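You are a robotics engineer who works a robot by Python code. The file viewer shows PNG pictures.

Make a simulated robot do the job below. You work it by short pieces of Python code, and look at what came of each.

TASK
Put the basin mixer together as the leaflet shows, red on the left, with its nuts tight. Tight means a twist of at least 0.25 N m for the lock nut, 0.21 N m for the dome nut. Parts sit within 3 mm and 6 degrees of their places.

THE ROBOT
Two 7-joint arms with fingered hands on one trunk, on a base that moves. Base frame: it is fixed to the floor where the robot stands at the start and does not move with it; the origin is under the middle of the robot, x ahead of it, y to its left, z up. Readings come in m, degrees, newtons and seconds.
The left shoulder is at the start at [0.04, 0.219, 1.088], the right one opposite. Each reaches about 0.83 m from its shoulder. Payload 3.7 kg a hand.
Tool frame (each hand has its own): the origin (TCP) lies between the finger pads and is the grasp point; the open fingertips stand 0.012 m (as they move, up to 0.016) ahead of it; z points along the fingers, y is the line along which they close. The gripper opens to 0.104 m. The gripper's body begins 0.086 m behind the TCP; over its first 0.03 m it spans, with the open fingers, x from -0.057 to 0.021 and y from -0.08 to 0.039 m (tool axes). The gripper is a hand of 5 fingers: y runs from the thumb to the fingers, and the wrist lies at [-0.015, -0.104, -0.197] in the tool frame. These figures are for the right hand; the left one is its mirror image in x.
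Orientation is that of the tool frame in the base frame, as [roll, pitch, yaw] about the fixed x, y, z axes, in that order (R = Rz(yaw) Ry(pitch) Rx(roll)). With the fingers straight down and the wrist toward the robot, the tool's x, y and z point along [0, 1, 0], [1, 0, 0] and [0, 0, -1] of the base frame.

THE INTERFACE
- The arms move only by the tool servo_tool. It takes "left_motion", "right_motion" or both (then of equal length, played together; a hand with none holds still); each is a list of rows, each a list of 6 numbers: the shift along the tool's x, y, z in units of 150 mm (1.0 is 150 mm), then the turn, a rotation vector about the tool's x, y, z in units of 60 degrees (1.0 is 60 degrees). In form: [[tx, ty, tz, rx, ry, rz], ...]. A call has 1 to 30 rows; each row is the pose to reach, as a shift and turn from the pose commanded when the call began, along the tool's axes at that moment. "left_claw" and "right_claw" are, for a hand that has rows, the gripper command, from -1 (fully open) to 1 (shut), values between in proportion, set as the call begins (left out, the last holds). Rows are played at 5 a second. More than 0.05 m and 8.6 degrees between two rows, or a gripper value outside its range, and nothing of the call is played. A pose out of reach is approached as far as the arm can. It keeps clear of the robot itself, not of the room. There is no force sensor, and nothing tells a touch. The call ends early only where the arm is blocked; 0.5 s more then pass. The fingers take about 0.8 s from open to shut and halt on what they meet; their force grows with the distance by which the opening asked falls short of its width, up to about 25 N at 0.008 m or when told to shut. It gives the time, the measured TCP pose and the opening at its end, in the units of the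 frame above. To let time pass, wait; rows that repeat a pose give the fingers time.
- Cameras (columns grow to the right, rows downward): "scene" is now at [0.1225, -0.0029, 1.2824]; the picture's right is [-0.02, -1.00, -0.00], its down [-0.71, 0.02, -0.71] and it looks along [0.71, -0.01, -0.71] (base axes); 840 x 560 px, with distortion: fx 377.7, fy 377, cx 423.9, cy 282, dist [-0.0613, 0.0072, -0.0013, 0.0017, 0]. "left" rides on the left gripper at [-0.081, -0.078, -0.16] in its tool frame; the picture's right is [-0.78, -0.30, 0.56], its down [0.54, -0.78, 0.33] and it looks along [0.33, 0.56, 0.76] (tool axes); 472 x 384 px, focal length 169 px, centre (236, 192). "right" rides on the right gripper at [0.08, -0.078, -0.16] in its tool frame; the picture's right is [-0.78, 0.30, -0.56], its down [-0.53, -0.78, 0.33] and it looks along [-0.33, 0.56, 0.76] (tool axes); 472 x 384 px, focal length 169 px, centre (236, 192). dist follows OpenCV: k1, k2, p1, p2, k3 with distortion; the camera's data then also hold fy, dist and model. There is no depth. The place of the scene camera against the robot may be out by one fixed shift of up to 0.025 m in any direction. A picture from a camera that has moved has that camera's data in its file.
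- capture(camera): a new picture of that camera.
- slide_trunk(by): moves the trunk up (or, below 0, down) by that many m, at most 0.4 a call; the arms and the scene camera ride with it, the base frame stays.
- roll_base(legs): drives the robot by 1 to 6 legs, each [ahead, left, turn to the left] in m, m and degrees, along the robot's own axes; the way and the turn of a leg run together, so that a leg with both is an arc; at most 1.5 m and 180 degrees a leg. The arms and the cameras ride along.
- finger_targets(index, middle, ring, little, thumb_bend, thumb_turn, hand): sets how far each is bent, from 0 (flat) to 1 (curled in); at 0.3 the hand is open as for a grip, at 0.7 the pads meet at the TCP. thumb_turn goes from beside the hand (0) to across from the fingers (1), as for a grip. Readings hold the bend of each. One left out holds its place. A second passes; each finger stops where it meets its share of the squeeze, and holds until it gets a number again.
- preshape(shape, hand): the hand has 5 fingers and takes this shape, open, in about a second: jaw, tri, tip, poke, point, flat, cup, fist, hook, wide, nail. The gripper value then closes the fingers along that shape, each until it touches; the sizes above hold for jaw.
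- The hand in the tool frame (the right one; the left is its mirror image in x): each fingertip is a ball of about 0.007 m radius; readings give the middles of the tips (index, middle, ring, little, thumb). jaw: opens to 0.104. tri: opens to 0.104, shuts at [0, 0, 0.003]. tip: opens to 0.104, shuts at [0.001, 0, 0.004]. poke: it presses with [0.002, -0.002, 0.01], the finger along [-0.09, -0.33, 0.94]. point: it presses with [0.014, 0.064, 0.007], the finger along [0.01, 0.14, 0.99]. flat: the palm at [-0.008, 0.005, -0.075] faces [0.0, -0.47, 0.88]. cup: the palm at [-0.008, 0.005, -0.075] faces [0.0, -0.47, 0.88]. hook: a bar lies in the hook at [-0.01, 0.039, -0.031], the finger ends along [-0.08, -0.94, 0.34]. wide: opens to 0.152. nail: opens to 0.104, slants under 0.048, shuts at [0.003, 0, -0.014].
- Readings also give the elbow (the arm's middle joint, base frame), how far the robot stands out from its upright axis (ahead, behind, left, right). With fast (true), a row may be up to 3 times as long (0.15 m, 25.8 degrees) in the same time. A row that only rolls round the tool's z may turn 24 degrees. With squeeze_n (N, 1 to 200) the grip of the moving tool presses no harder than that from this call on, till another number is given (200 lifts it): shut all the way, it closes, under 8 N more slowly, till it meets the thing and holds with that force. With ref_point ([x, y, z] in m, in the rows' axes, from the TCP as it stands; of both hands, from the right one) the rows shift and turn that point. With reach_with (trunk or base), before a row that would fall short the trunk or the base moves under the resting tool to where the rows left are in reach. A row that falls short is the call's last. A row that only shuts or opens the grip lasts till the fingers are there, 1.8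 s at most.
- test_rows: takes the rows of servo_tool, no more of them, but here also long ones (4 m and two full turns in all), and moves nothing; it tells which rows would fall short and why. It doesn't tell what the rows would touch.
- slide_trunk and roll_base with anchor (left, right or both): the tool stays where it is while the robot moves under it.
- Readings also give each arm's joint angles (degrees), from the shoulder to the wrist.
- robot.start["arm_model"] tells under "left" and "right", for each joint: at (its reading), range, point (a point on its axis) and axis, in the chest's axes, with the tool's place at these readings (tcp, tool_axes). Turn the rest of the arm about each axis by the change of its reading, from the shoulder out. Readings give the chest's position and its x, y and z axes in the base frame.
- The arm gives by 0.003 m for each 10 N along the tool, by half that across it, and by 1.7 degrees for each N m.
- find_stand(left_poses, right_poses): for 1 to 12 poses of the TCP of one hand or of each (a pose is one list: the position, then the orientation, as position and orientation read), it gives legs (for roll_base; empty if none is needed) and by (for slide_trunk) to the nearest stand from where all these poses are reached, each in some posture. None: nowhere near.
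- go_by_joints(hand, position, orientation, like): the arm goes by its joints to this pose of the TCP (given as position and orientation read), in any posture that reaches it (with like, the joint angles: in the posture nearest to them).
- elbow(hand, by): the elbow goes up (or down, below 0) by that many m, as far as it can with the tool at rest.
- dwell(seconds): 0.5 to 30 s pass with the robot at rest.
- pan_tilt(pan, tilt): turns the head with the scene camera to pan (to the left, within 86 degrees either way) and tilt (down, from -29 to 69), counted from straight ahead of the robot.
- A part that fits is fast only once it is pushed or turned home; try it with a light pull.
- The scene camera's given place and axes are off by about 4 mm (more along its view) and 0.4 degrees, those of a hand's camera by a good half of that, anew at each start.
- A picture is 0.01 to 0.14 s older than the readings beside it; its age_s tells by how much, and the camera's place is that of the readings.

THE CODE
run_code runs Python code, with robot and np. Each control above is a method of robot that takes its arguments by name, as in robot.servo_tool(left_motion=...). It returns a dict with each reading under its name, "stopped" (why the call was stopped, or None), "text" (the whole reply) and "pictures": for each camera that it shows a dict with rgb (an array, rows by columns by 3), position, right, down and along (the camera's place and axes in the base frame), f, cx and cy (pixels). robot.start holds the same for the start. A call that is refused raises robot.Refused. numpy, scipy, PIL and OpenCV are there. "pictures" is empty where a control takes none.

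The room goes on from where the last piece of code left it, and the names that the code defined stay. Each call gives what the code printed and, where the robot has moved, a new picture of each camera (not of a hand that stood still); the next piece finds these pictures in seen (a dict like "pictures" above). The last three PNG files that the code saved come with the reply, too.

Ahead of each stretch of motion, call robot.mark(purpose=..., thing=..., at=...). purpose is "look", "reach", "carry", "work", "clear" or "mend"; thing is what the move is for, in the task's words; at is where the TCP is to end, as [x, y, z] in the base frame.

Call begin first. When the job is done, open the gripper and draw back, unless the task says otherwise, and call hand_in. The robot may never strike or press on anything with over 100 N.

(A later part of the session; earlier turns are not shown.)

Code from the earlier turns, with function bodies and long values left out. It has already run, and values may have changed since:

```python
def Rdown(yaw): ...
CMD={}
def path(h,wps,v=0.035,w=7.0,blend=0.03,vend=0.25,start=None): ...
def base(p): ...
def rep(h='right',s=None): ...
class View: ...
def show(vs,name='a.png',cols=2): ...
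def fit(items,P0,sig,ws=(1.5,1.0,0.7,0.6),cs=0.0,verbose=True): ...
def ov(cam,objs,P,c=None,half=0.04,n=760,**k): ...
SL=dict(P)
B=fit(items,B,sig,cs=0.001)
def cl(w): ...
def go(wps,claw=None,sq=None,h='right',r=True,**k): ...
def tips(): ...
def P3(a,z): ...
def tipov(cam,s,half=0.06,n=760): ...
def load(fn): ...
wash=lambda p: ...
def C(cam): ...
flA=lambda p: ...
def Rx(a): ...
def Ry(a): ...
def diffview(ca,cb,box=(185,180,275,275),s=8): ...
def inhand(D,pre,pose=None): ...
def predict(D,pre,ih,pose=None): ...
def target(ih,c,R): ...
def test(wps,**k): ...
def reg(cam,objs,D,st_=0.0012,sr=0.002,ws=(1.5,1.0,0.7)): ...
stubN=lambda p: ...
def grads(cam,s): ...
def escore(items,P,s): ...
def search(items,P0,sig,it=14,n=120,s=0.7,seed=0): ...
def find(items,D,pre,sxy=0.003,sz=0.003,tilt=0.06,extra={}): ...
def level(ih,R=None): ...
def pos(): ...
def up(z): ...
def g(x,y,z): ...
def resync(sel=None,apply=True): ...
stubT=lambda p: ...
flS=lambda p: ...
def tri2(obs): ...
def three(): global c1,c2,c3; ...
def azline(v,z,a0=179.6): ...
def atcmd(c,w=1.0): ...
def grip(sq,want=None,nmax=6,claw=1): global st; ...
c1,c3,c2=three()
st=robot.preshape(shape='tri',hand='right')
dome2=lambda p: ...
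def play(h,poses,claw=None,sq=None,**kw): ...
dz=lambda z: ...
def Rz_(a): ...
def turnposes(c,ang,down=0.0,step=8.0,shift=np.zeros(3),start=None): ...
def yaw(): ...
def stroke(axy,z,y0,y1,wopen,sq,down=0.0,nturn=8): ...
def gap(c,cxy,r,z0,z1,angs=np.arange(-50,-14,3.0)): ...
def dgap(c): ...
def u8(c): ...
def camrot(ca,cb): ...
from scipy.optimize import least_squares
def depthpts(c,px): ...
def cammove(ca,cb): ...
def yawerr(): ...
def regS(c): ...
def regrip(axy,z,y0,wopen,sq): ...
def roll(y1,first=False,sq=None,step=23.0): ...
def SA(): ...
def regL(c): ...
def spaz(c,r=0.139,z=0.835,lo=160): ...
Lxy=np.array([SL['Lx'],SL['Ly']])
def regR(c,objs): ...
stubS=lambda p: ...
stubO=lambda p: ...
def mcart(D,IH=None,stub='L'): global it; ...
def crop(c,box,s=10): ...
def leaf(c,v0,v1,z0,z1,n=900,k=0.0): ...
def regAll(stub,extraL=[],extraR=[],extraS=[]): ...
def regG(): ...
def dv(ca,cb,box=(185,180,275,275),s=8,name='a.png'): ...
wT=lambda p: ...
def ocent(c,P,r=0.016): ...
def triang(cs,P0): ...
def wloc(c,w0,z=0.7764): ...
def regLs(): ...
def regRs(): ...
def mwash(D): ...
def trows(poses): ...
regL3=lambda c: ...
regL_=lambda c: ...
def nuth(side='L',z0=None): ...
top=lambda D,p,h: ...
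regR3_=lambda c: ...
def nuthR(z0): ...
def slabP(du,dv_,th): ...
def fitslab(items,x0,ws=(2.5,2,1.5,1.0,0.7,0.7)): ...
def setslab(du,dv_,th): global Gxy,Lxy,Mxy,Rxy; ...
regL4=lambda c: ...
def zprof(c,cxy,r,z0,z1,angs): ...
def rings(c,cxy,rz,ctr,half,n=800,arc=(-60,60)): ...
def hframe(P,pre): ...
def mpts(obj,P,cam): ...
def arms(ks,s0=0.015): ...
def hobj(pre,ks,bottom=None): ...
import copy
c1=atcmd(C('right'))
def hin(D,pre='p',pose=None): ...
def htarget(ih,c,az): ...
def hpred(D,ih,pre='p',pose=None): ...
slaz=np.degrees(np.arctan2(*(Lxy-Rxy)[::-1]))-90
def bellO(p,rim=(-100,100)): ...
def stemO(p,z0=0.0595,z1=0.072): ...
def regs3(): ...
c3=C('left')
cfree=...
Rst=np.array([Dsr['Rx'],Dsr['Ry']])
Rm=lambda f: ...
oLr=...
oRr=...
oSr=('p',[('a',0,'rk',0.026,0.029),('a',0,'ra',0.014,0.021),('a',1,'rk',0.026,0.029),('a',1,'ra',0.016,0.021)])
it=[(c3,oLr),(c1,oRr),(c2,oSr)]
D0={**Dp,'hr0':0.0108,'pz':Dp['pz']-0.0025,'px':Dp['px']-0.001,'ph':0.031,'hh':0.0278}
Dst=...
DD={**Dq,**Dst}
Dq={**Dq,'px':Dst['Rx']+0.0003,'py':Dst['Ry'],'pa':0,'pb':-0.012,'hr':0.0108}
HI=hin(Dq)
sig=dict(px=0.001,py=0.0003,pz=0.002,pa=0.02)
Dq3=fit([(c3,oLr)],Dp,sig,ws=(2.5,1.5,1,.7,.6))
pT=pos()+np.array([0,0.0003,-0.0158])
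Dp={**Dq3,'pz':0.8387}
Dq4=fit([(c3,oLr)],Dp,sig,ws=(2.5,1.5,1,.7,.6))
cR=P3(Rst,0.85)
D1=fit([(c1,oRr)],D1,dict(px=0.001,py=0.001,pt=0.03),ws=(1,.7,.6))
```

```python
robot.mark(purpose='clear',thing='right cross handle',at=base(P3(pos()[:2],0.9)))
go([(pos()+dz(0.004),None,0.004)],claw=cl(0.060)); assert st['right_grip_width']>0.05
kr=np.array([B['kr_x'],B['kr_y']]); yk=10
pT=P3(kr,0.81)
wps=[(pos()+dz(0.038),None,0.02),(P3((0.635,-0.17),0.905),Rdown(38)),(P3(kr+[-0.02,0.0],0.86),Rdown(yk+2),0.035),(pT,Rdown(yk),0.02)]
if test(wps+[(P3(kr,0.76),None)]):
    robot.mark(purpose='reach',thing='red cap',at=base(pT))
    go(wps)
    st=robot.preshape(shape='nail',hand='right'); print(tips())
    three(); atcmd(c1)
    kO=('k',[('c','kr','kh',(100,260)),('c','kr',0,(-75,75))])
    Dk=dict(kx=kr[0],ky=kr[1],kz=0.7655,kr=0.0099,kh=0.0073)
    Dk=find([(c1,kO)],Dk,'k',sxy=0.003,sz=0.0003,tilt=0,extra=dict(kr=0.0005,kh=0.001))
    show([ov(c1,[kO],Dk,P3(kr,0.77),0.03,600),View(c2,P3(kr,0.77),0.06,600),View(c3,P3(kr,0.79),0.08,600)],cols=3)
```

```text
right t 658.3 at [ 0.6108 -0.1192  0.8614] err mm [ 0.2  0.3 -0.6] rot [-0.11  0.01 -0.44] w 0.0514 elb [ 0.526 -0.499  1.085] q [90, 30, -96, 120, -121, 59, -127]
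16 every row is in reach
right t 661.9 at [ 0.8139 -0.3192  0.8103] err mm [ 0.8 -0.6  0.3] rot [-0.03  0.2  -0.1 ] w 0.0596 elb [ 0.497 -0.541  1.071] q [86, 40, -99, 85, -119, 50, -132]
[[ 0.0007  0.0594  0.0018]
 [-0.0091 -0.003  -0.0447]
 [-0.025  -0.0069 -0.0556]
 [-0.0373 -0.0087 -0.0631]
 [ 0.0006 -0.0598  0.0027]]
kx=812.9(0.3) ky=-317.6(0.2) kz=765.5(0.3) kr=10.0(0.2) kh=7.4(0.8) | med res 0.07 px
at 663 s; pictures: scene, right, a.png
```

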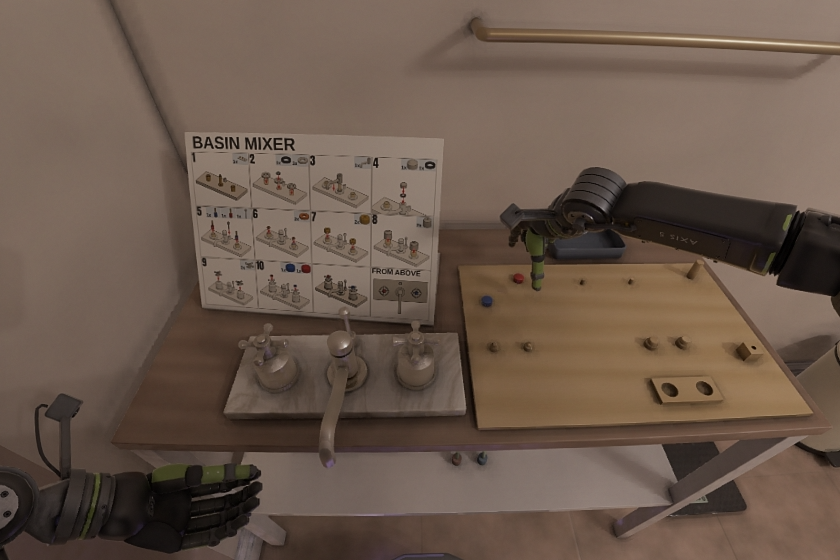

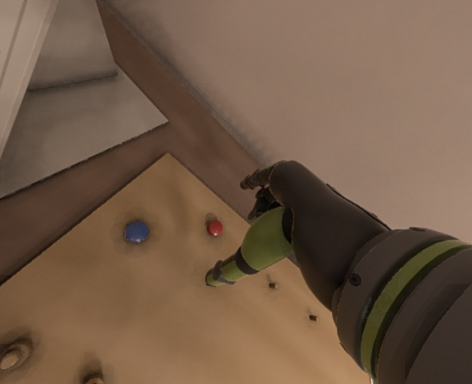

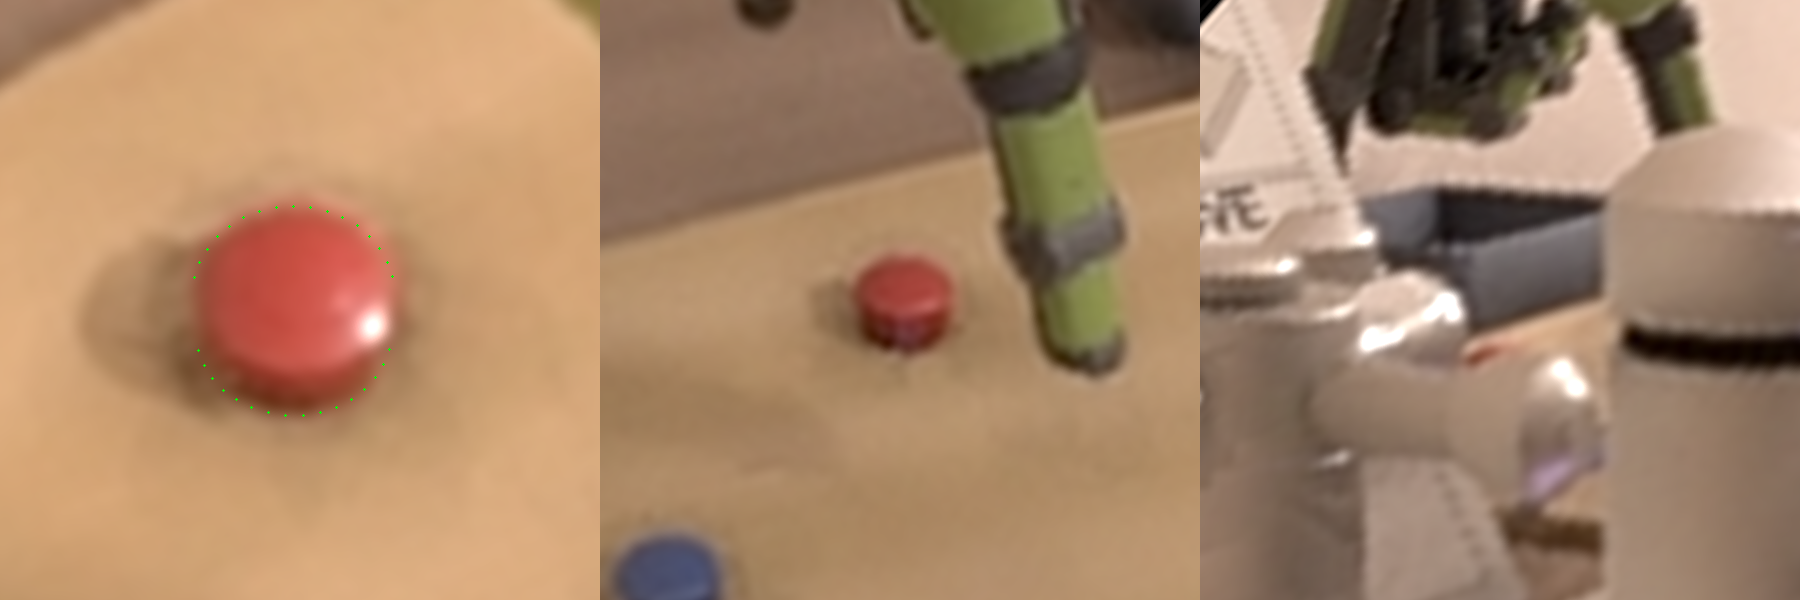

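```python
kr=np.array([Dk['kx'],Dk['ky']])-0.0003*np.array([0.59,0.81])
xo=Rdown(yk)[:2,0]
pT=P3(kr-0.002*xo,0.775)
go([(pT,None,0.012)],claw=cl(0.031)); print(tips())
c1=atcmd(C('right'))
Dk=fit([(c1,kO)],Dk,dict(kx=0.002,ky=0.002),ws=(1.5,1,.7))
print(inhand(Dk,'k'))
T=tips(); R=CMD['right'][1]; v=ov(c1,[kO],Dk,P3(kr,0.772),0.035,700)
v.dots(np.array([pos()+R@T[i] for i in (0,4)]),(255,255,0),3)
show([v])
```

```text
right t 664.3 at [ 0.8144 -0.3202  0.7756] err mm [ 1.3 -0.3  0.6] rot [-0.03  0.2  -0.1 ] w 0.0346 elb [ 0.499 -0.54   1.048] q [82, 39, -99, 83, -122, 47, -131]
[[ 0.0022  0.0224 -0.0137]
 [-0.0092 -0.004  -0.0471]
 [-0.025  -0.0069 -0.0556]
 [-0.0359 -0.0082 -0.0617]
 [ 0.0016 -0.0239 -0.0159]]
kx=813.6(0.2) ky=-318.0(0.2) | med res 0.10 px
(array([0.0017, 0.0008, 0.0095]), array([ 0.,  0., -1.]))
at 664 s; pictures: scene, right, a.png
```

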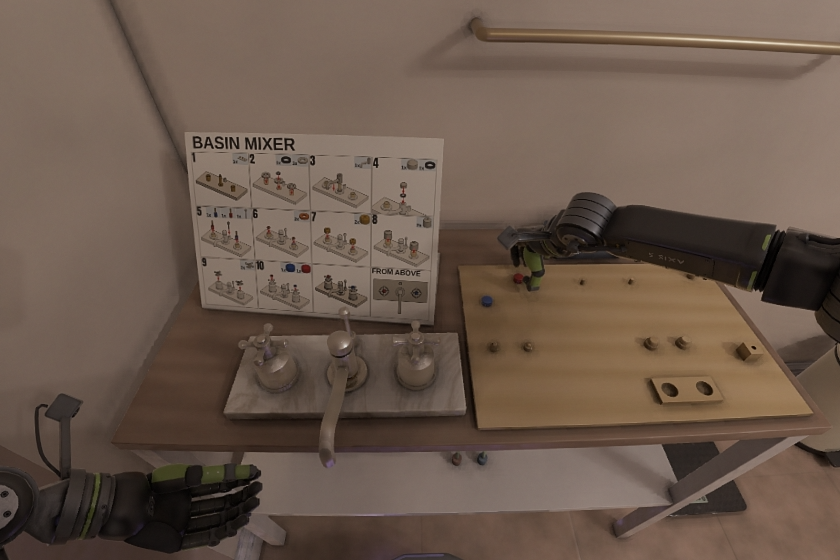

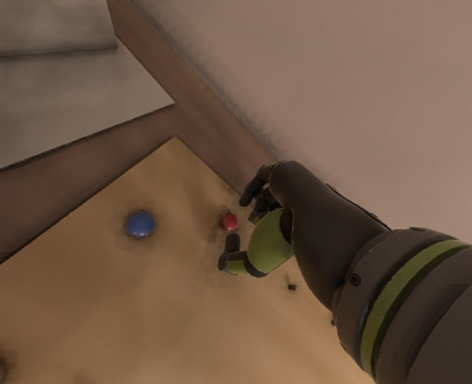

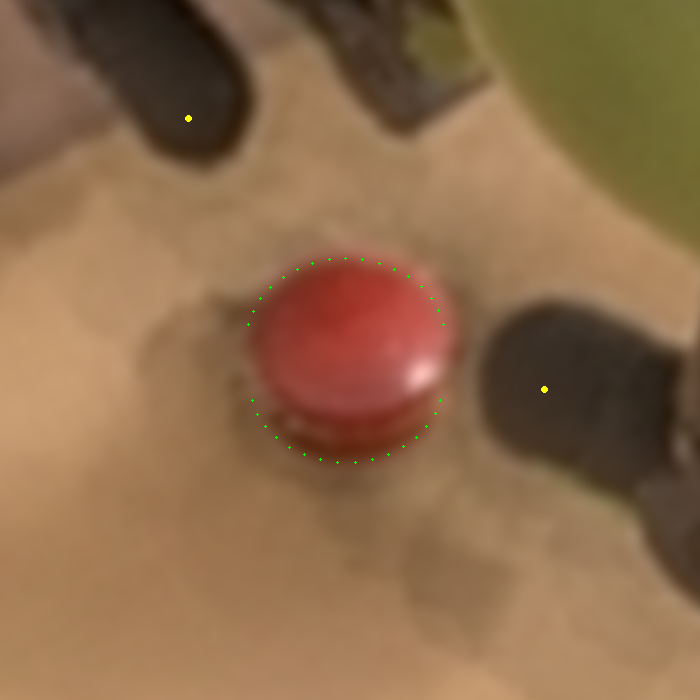

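```python
def colcam(c,kind):
    d=copy.copy(c); im=c.img.astype(float); s=im.sum(2)+0.02*im.max()
    ch=(im[...,0]-im[...,1])/s if kind=='red' else (im[...,2]-im[...,0])/s
    d.ch=ch; return d
def blob(c,kind,ctr,rad=0.016):
    d=colcam(c,kind); p=c.pr(np.array(ctr)[None])[0]; s=np.linalg.norm(c.pr(np.array([ctr])+rad*c.M[:,0])[0]-p)
    im=c.img.astype(float); ch=(im[...,0]-1.45*im[...,1]) if kind=='red' else (im[...,2]-0.75*im[...,0])
    yy,xx=np.mgrid[:ch.shape[0],:ch.shape[1]]; m=np.hypot(xx-p[0],yy-p[1])<s
    ring=m&(np.hypot(xx-p[0],yy-p[1])>0.85*s); lo=np.median(d.ch[ring]); hi=np.percentile(d.ch[m],85)
    w=np.clip((d.ch-lo)/(hi-lo),0,1); w=np.clip((w-0.25)/0.5,0,1)*m
    return np.array([(w*xx).sum(),(w*yy).sum()])/w.sum(),w
def caploc(c,kind,xy0,z):
    o,w=blob(c,kind,P3(xy0,z)); return least_squares(lambda q:c.pr(P3(q,z)[None])[0]-o,xy0).x
kc=caploc(c1,'red',np.array([Dk['kx'],Dk['ky']]),0.7695); print(kc)
T=tips(); mid=(T[0]+T[4])/2; R=CMD['right'][1]
pT=P3(kc-(R@np.array([mid[0]+0.0003,mid[1],0]))[:2],0.7600); print(pT-pos())
assert np.linalg.norm((pT-pos())[:2])<0.003
robot.mark(purpose='reach',thing='red cap',at=base(pT))
go([(pT+dz(0.008),None,0.006),(pT,None,0.004)])
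grip(5,want=0.026)
c1=atcmd(C('right')); cgrip=c1
show([View(c1,P3(kc,0.772),0.035,700)])
```

```text
[ 0.8137 -0.3173]
[ 0.0018  0.0005 -0.015 ]
right t 665.7 at [ 0.8142 -0.3203  0.7611] err mm [-0.6 -1.   1.1] rot [-0.03  0.2  -0.1 ] w 0.0318 elb [ 0.499 -0.532  1.043] q [81, 38, -100, 81, -124, 45, -130]
right t 667.4 at [ 0.8142 -0.32    0.7614] err mm [-0.7 -0.7  1.4] rot [-0.02  0.1  -0.1 ] w 0.0149 elb [ 0.499 -0.532  1.043] q [81, 38, -100, 81, -124, 45, -130]
 w 0.0148
[[ 0.0028  0.014  -0.0142]
 [-0.0092 -0.0029 -0.0558]
 [ 0.0026 -0.0163 -0.015 ]]
at 668 s; pictures: scene, right, a.png
```

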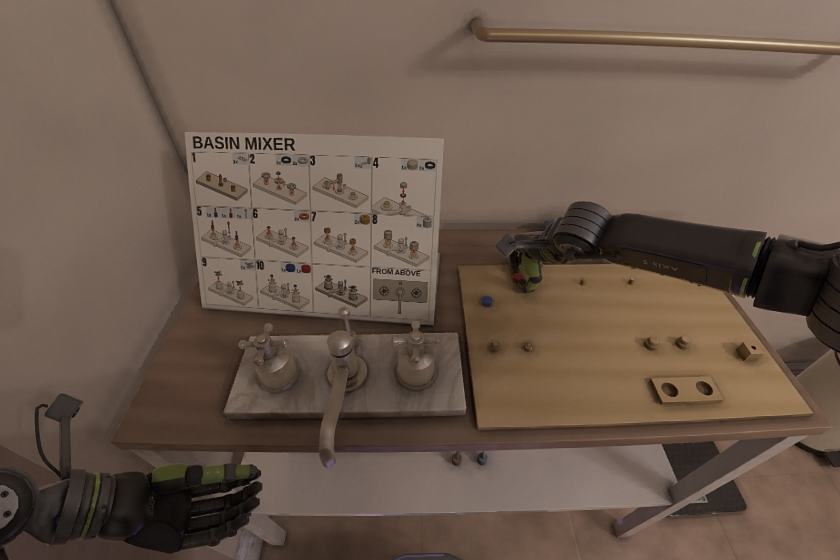

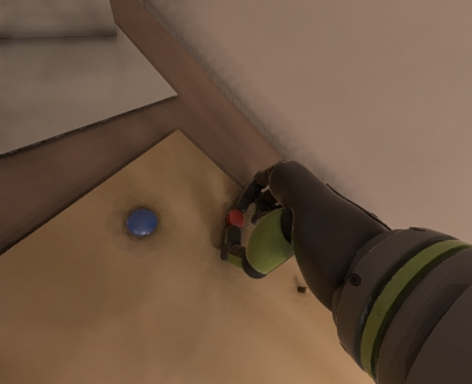

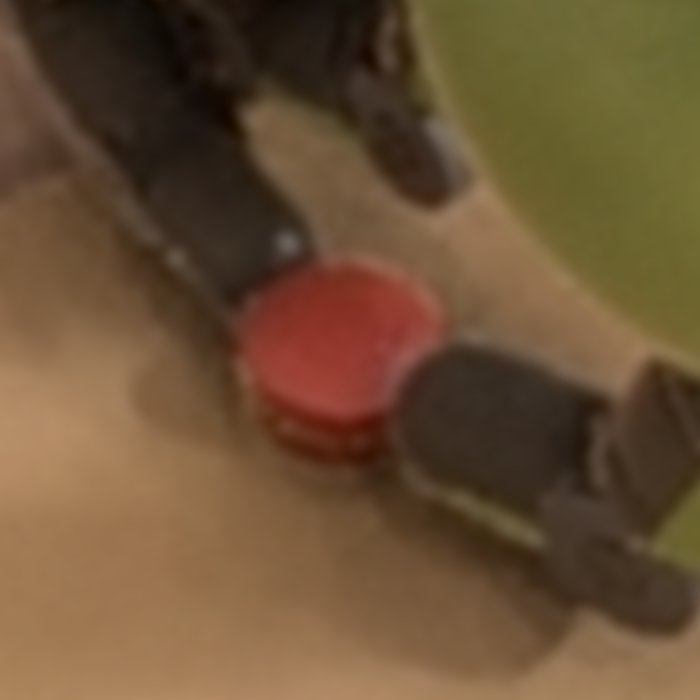

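```python
def caploc(c,kind,xy0,z):
    o,w=blob(c,kind,P3(xy0,z)); o=o+0.5; return least_squares(lambda q:c.pr(P3(q,z)[None])[0]-o,xy0).x
robot.mark(purpose='carry',thing='red cap',at=base(P3(Lxy,0.8625)))
play('right',[(pos()+dz(0.004),CMD['right'][1]),(pos()+dz(0.010),CMD['right'][1]),(pos()+dz(0.018),CMD['right'][1])]); rep(); print(tips()[[0,4]])
three(); atcmd(c1)
cc_=pos()+dz(0.009)
show([View(c1,cc_,0.03,600),View(c2,cc_,0.03,600),View(c3,cc_,0.04,600)],cols=3)
dv(cgrip,c1,name='b.png',box=(205,185,275,255),s=10)
```

```text
right t 669.0 at [ 0.8146 -0.3203  0.7777] err mm [-0.2 -0.9 -0.3] rot [-0.03  0.2  -0.1 ] w 0.016 elb [ 0.496 -0.537  1.051] q [82, 39, -99, 82, -122, 47, -131]
[[ 0.0028  0.014  -0.0142]
 [ 0.0027 -0.0173 -0.0149]]
at 669 s; pictures: scene, right, a.png, b.png
```

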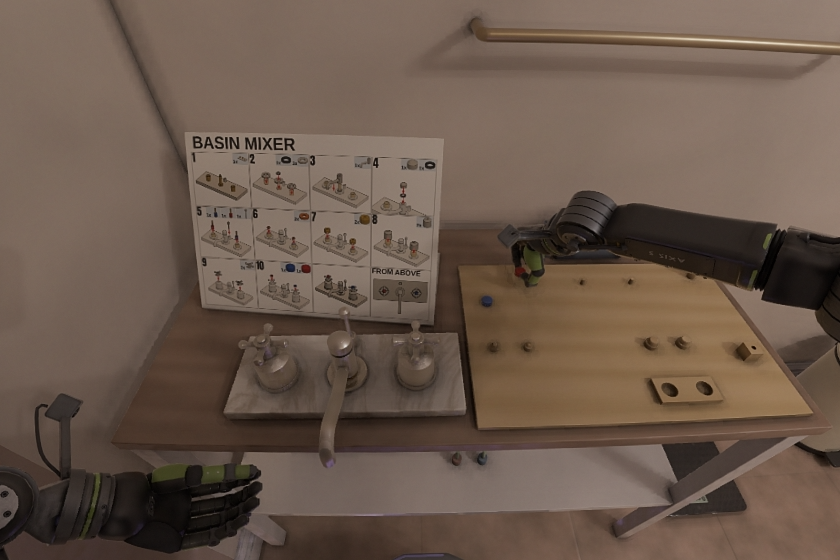

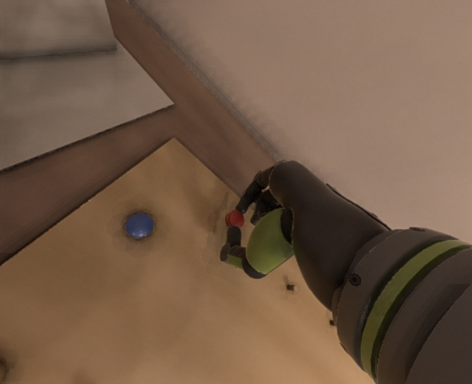

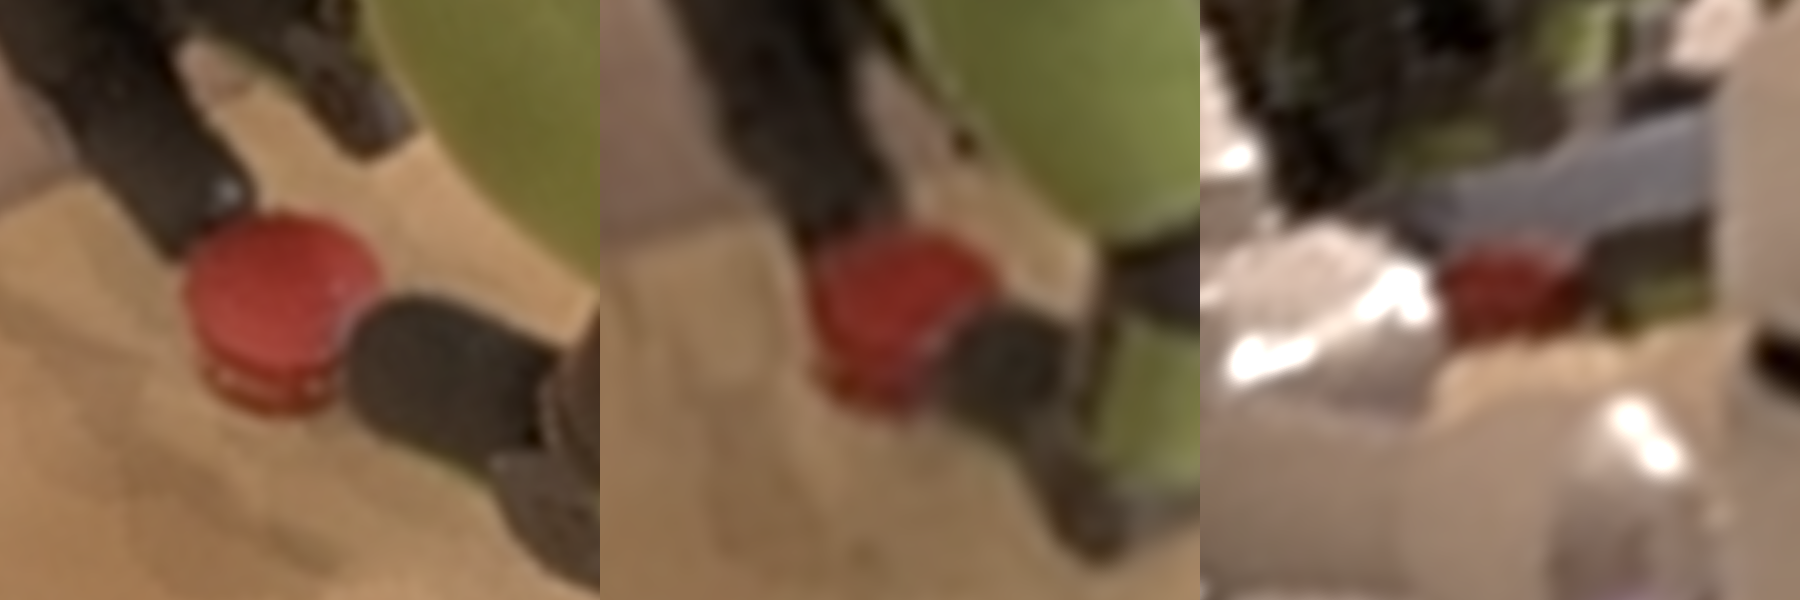

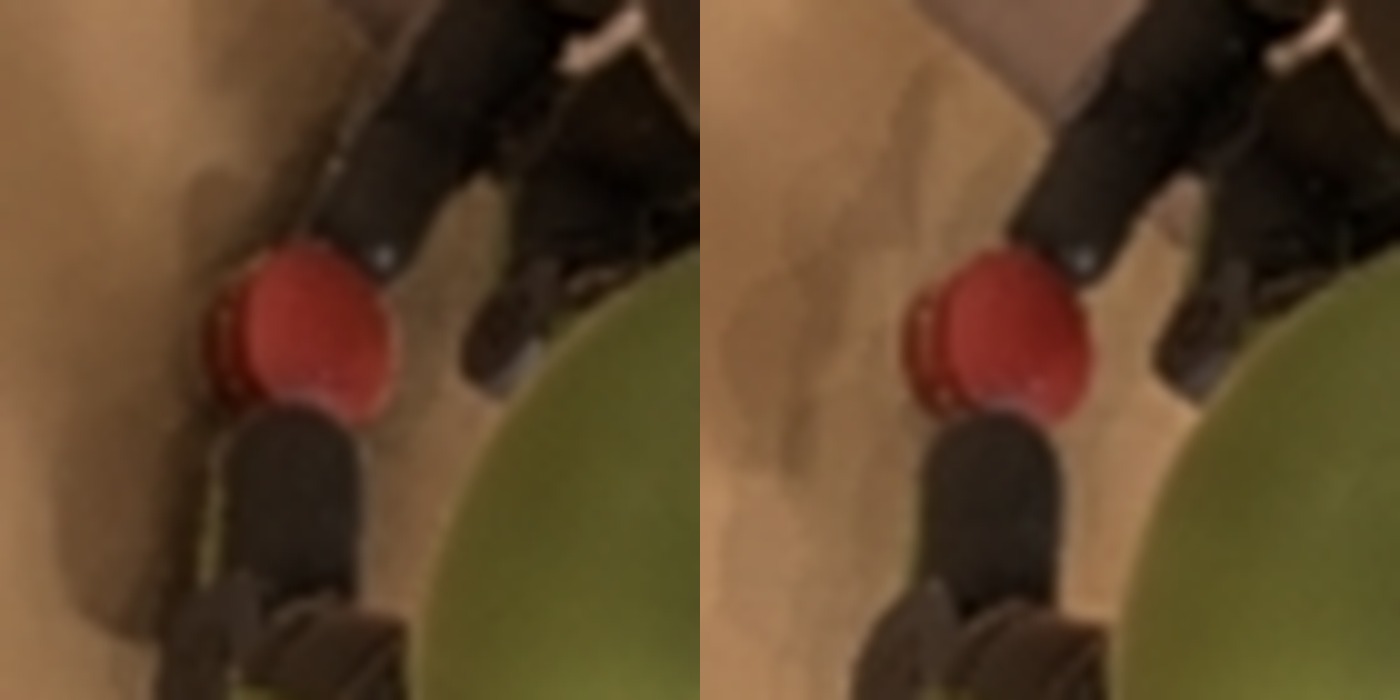

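```python
kR=('k',[('c','kr','kh',(-100,20)),('c','kr','kh',(130,200)),('c','kr0',0,(-60,30))])
Dk=dict(kx=pos()[0],ky=pos()[1],kz=pos()[2]+0.005,kr=0.0099,kr0=0.0092,kh=0.0065,ka=0,kb=0)
p_=pos()+CMD['right'][1]@np.array([0.0027,-0.0015,-0.005]); Dk.update(kx=p_[0],ky=p_[1])
Dk=search([(c1,kR)],Dk,dict(kx=0.001,ky=0.001,kh=0.001)); Dk=fit([(c1,kR)],Dk,dict(kx=0.001,ky=0.001,kr=0.0003,kr0=0.0005,kh=0.001),ws=(.8,.6))
IH=inhand(Dk,'k'); print(IH); vk=ov(c1,[kR],Dk,cc_,0.02,600)
Lh=np.array([0.6044,0.0785])
pT,RT=target(IH,P3(Lh+[-0.0005,0.0012],0.876),Rdown(42))
p0=pos()
wps=[(p0+np.array([-0.004,0,0.03]),None,0.015),(P3((0.74,-0.29),0.875),Rdown(18),0.03),(P3((0.63,-0.19),0.895),Rdown(28),0.03),(P3(pT[:2]+[0,-0.03],0.895),RT,0.035),(P3(pT[:2],0.888),RT,0.015),(pT,RT,0.008)]
ps=path('right',wps); print([tuple(np.round(p,3).tolist()) for p,R in ps])
if test(wps):
    go(wps); print(tips()[[0,4]])
    regs3()
    Dp=predict(Dk,'k',IH); cL=P3(Lh,0.872)
    show([ov(c3,[kR],Dp,cL,0.03,600),ov(c1,[kR],Dp,cL,0.03,600),ov(c2,[kR],Dp,cL,0.03,600),vk],cols=2,name='a.png')
```

```text
kx=813.7(0.4) ky=-316.8(0.3) kr=10.1(0.1) kr0=9.3(0.4) kh=8.1(0.6) | med res 0.10 px
(array([ 0.0027, -0.0007, -0.005 ]), array([ 0.,  0., -1.]))
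[(0.814, -0.319, 0.782), (0.813, -0.319, 0.792), (0.807, -0.317, 0.808), (0.792, -0.312, 0.826), (0.772, -0.303, 0.845), (0.752, -0.294, 0.863), (0.731, -0.281, 0.875), (0.709, -0.262, 0.881), (0.688, -0.243, 0.884), (0.666, -0.223, 0.888), (0.645, -0.203, 0.892), (0.631, -0.177, 0.894), (0.626, -0.145, 0.895), (0.622, -0.111, 0.895), (0.619, -0.077, 0.895), (0.615, -0.043, 0.895), (0.612, -0.009, 0.895), (0.609, 0.024, 0.895), (0.607, 0.05, 0.894), (0.606, 0.067, 0.891), (0.606, 0.076, 0.886), (0.606, 0.078, 0.879), (0.606, 0.078, 0.873), (0.606, 0.078, 0.871)]
24 every row is in reach
right t 674.3 at [0.6073 0.0783 0.8694] err mm [ 1.1  0.1 -1.6] rot [-0.14  0.01 -0.1 ] w 0.0147 elb [ 0.556 -0.296  1.082] q [89, -7, -93, 90, -123, 68, -118]
[[ 0.0034  0.0128 -0.0142]
 [ 0.0027 -0.0173 -0.0149]]
reg right [ 0.1 -1.6 -1.1  0.9  0.1 -6.2] med 0.30 n 142/178
reg left [-1.2 -0.2  0.7 -0.8  0.  -0.3] med 0.30 n 117/126
reg scene [-0.6 -0.1 -0.4  0.   0.9 -0.5] med 0.27 n 106/123
at 674 s; pictures: scene, right, a.png
```

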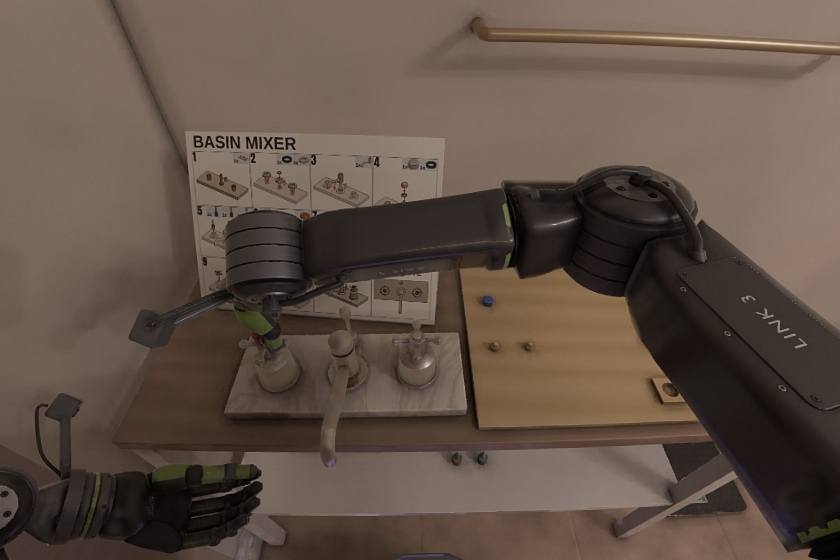

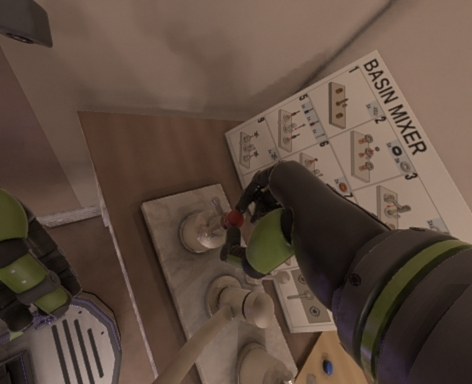

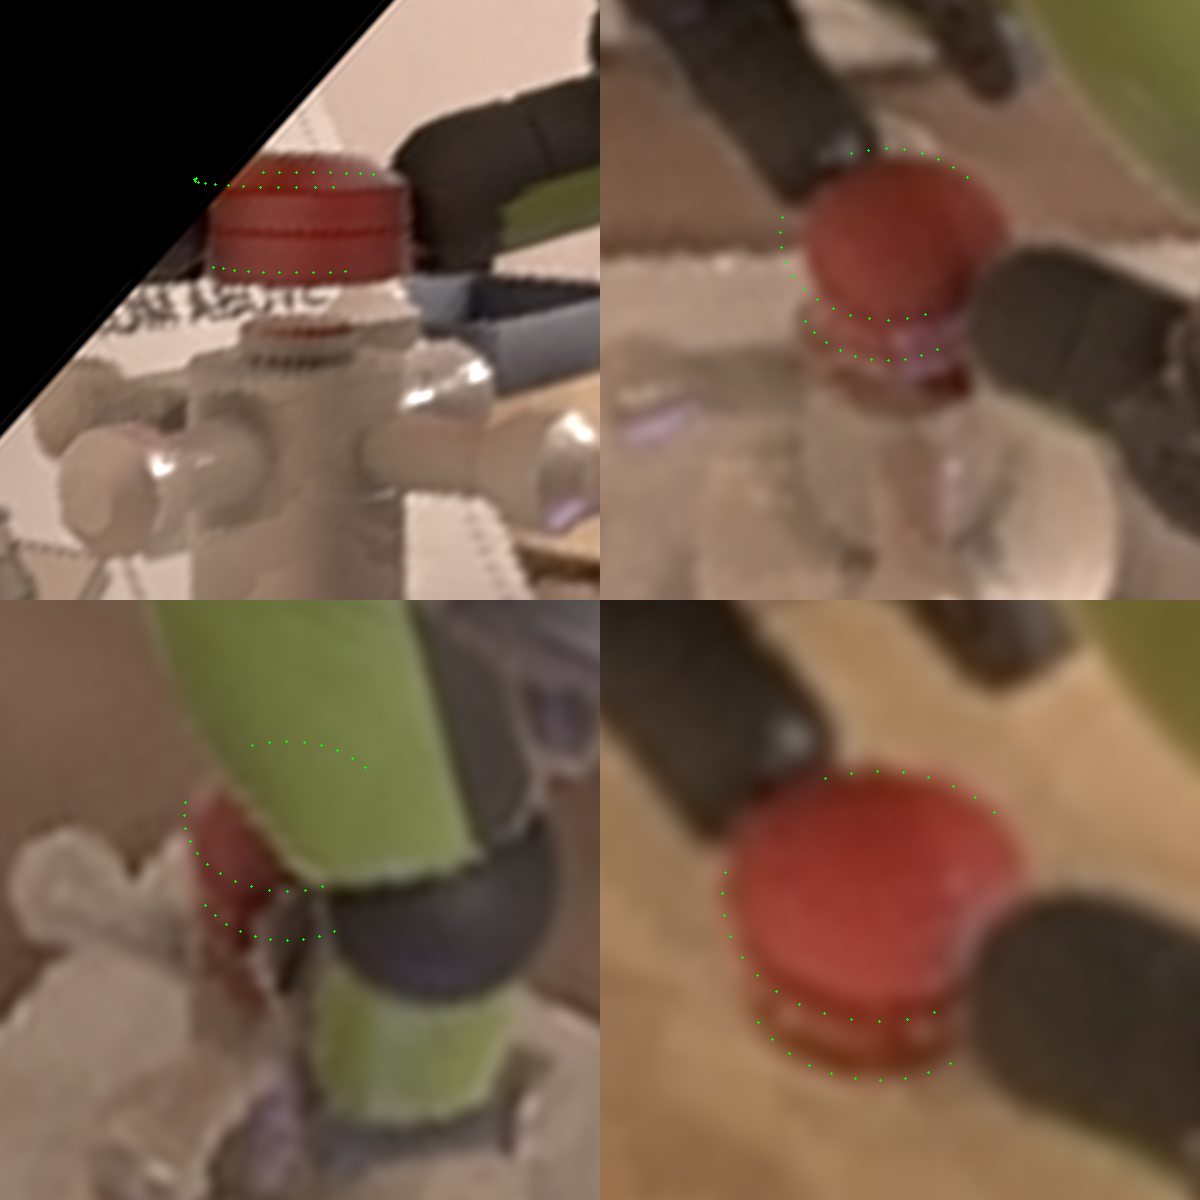

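```python
pT=pos()+np.array([0.0013,0.0001,-0.0033])
go([(pT,None,0.002)])
regs3(); cL=P3(Lh,0.870)
def grid(v,step=0.002):
    from PIL import ImageDraw
    d=ImageDraw.Draw(v.im); n=v.im.width; d.line([(n/2,0),(n/2,n)],fill=(0,255,0)); return v
show([grid(View(c3,cL,0.02,750)),grid(View(c1,cL,0.025,750))],name='a.png')
```

```text
right t 675.2 at [0.6087 0.0778 0.8683] err mm [ 1.2 -0.5  0.6] rot [-0.07 -0.07 -0.1 ] w 0.0147 elb [ 0.554 -0.299  1.079] q [89, -7, -93, 90, -124, 67, -118]
reg right [-0.8 -1.9 -1.   0.4  0.5 -5.6] med 0.22 n 143/178
reg left [-1.2  0.   0.6 -0.9  0.3 -0.5] med 0.30 n 116/126
reg scene [-0.4  0.  -0.5  0.1  0.9 -0.3] med 0.21 n 112/123
at 675 s; pictures: scene, a.png
```

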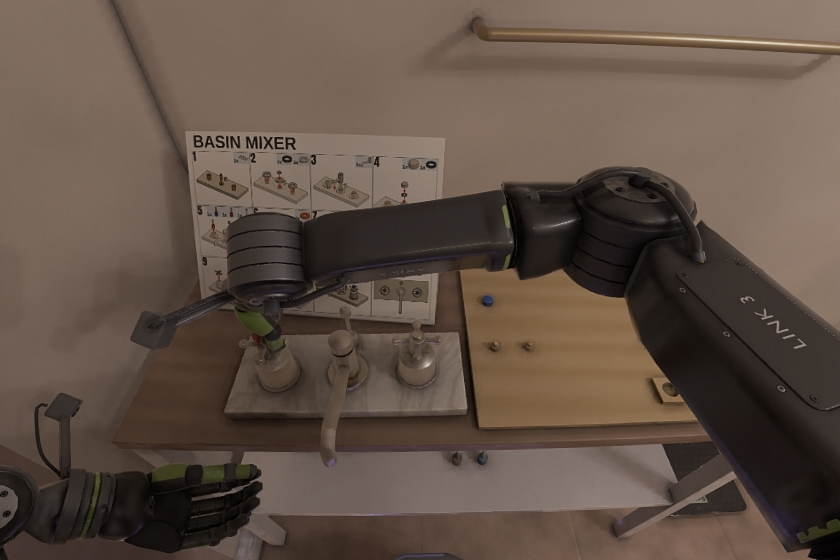

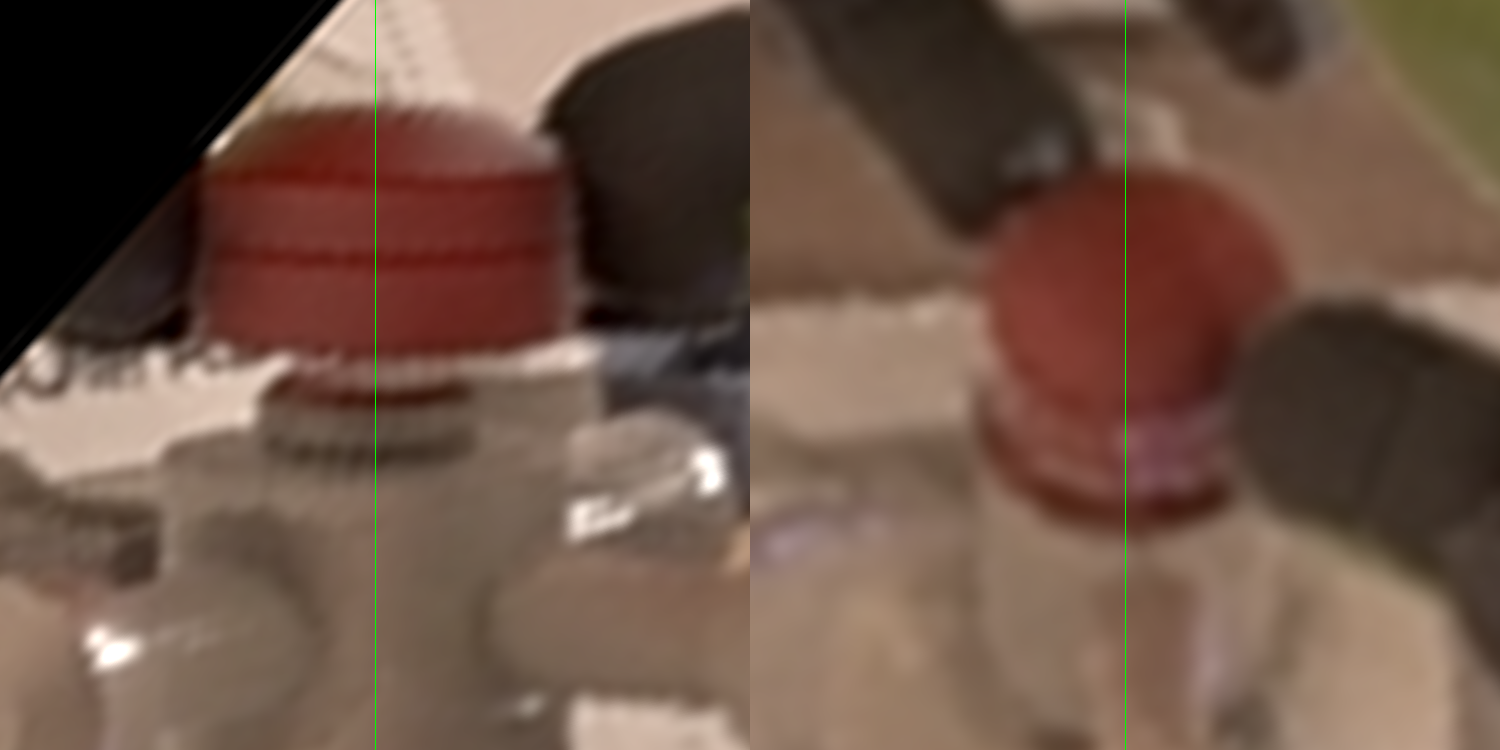

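```python
pT=pos()+np.array([0.0008,0.0006,-0.001])
go([(pT,None,0.002)])
regs3()
show([grid(View(c3,cL,0.02,750)),grid(View(c1,cL,0.025,750))],name='a.png')
```

```text
right t 675.8 at [0.6086 0.0797 0.8664] err mm [ 0.3  0.8 -0.3] rot [-0.07 -0.07 -0.1 ] w 0.0147 elb [ 0.553 -0.295  1.081] q [89, -7, -93, 89, -124, 67, -118]
reg right [-1.2 -1.5 -0.5  0.8  0.2 -5.7] med 0.20 n 147/178
reg left [-1.1 -0.3  0.4 -1.3  0.4 -0.1] med 0.31 n 113/126
reg scene [-0.4 -0.  -0.4  0.2  1.  -0.6] med 0.21 n 112/123
at 676 s; pictures: scene, a.png
```

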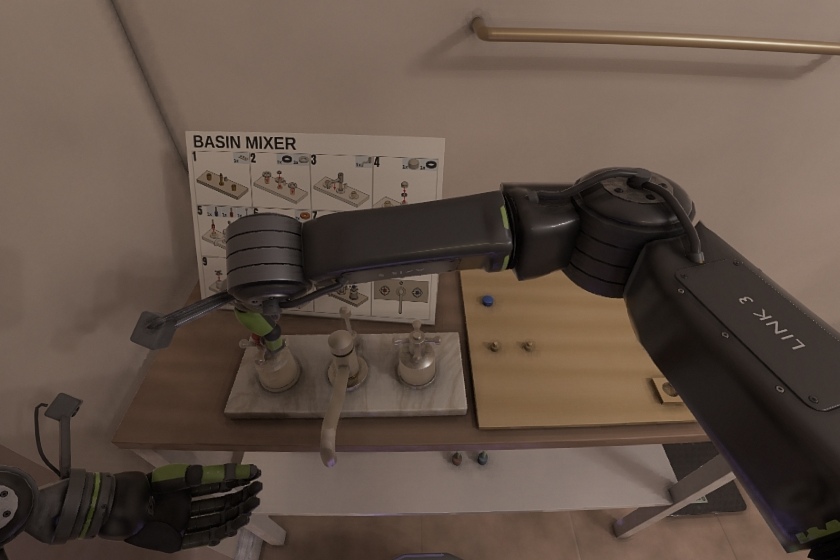

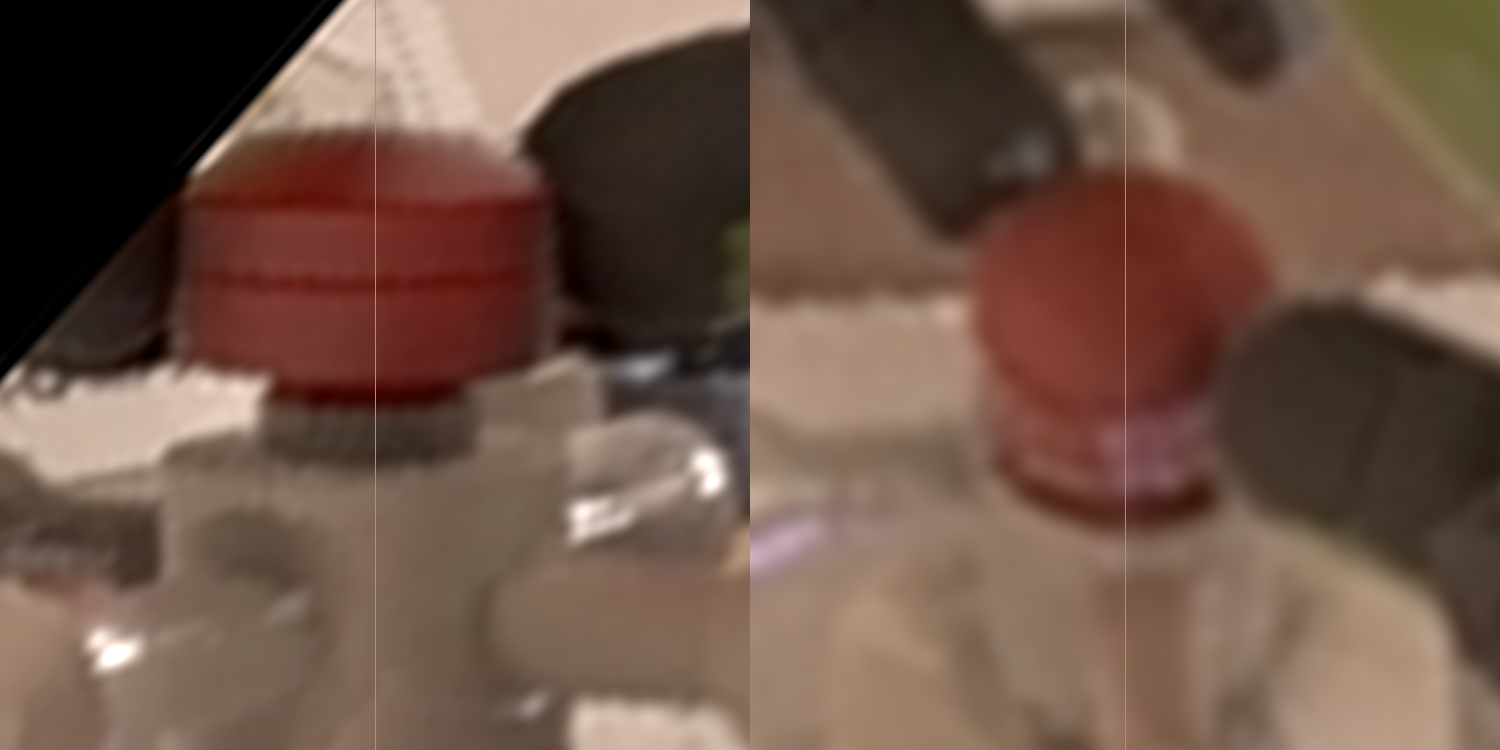

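```python
pT=pos()+np.array([0,-0.0001,-0.0058])
go([(pT,None,0.0015)]); print(tips()[[0,4]])
regs3()
show([grid(View(c3,cL,0.02,750)),grid(View(c1,cL,0.025,750))],name='a.png')
```

```text
right t 677.0 at [0.6087 0.0802 0.8609] err mm [0.3 1.4 0. ] rot [-0.07 -0.07 -0.1 ] w 0.0147 elb [ 0.556 -0.295  1.074] q [88, -7, -94, 89, -124, 67, -118]
[[ 0.0034  0.0128 -0.0142]
 [ 0.0027 -0.0173 -0.0149]]
reg right [-0.9 -1.  -0.2  0.3  0.3 -4.8] med 0.28 n 148/176
reg left [-0.6 -1.2 -0.9  0.5  0.3 -1.8] med 0.27 n 117/126
reg scene [-0.2  0.1 -0.7  0.1  0.9 -0.4] med 0.21 n 113/123
at 677 s; pictures: scene, right, a.png
```

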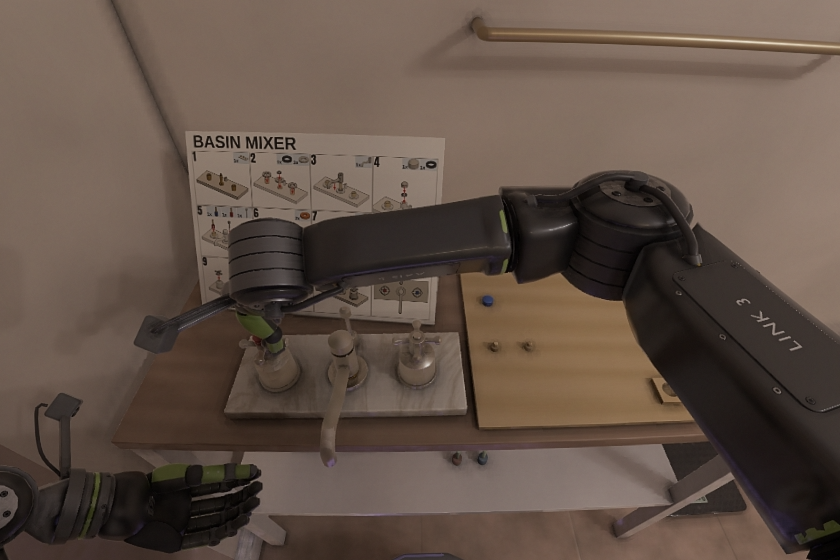

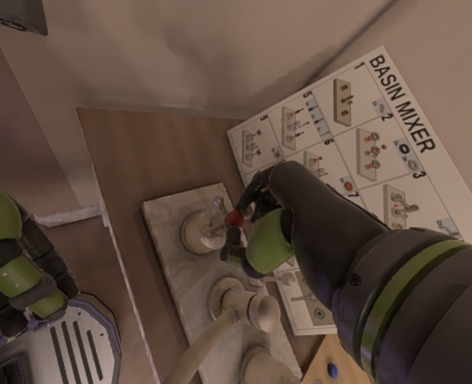

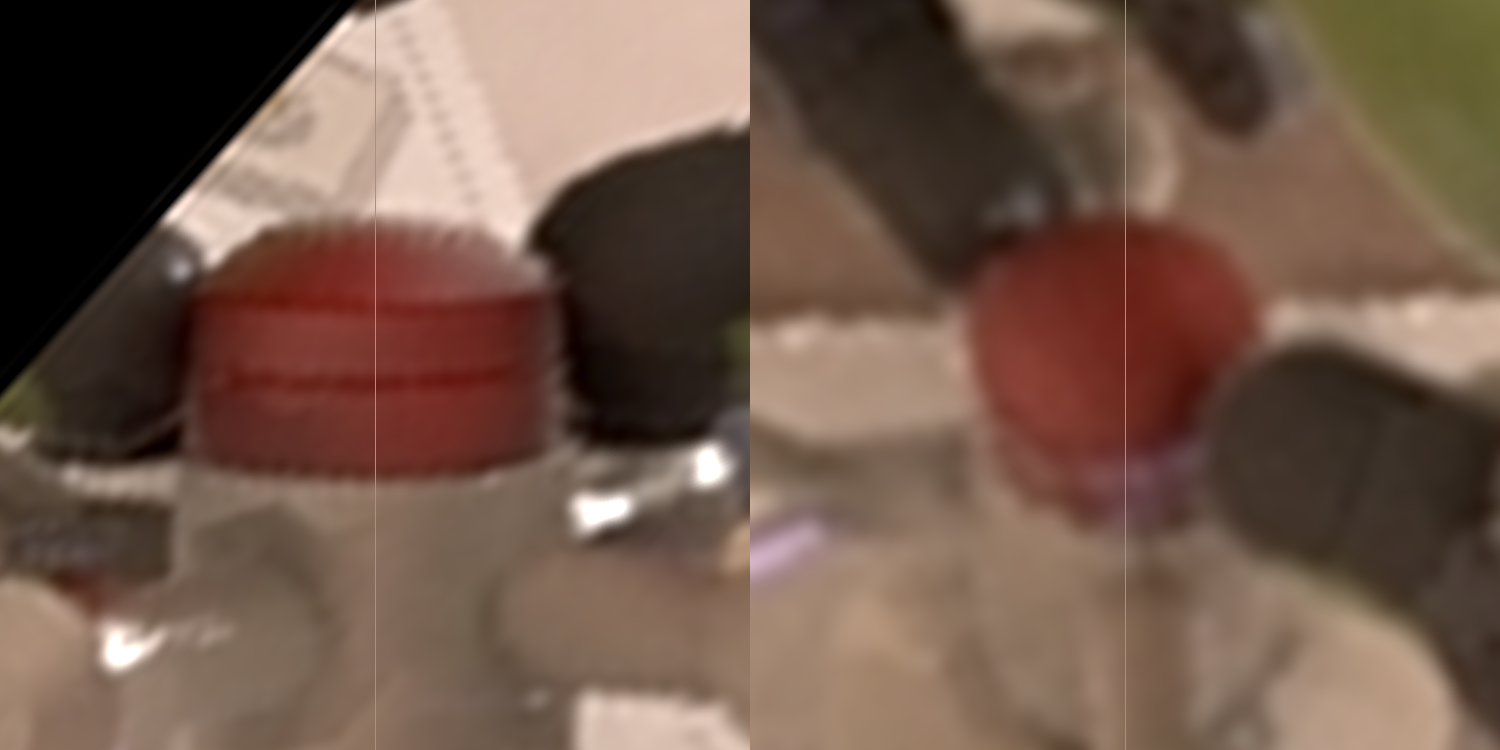

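```python
cb3=c3; p0=pos(); R0=CMD['right'][1]
robot.mark(purpose='work',thing='red cap',at=base(p0))
play('right',[(p0-dz(0.0015),R0),(p0-dz(0.003),R0)]); rep()
c3=C('left'); regL4(c3); cp3=c3
play('right',[(p0,R0),(p0+dz(0.0025),R0)]); rep(); print(tips()[[0,4]])
c3=C('left'); regL4(c3)
show([grid(View(c,cL,0.02,600)) for c in (cb3,cp3,c3)],cols=3,name='a.png')
```

```text
right t 677.9 at [0.6085 0.0791 0.8604] err mm [0.1 0.3 2.5] rot [ 0.2  -0.22 -0.1 ] w 0.0152 elb [ 0.553 -0.293  1.074] q [88, -7, -94, 89, -124, 66, -118]
reg left [-0.7 -1.2 -1.1  0.1 -0.1 -1.6] med 0.29 n 111/126
right t 678.8 at [0.6085 0.08   0.8633] err mm [ 0.2  1.2 -0.1] rot [-0.07  0.07 -0.2 ] w 0.014 elb [ 0.552 -0.296  1.08 ] q [88, -7, -94, 89, -124, 67, -118]
[[ 0.0028  0.0141 -0.0133]
 [ 0.0035 -0.017  -0.0148]]
reg left [-0.8 -0.8 -0.9  0.2  0.3 -1.6] med 0.30 n 117/126
at 679 s; pictures: scene, a.png
```

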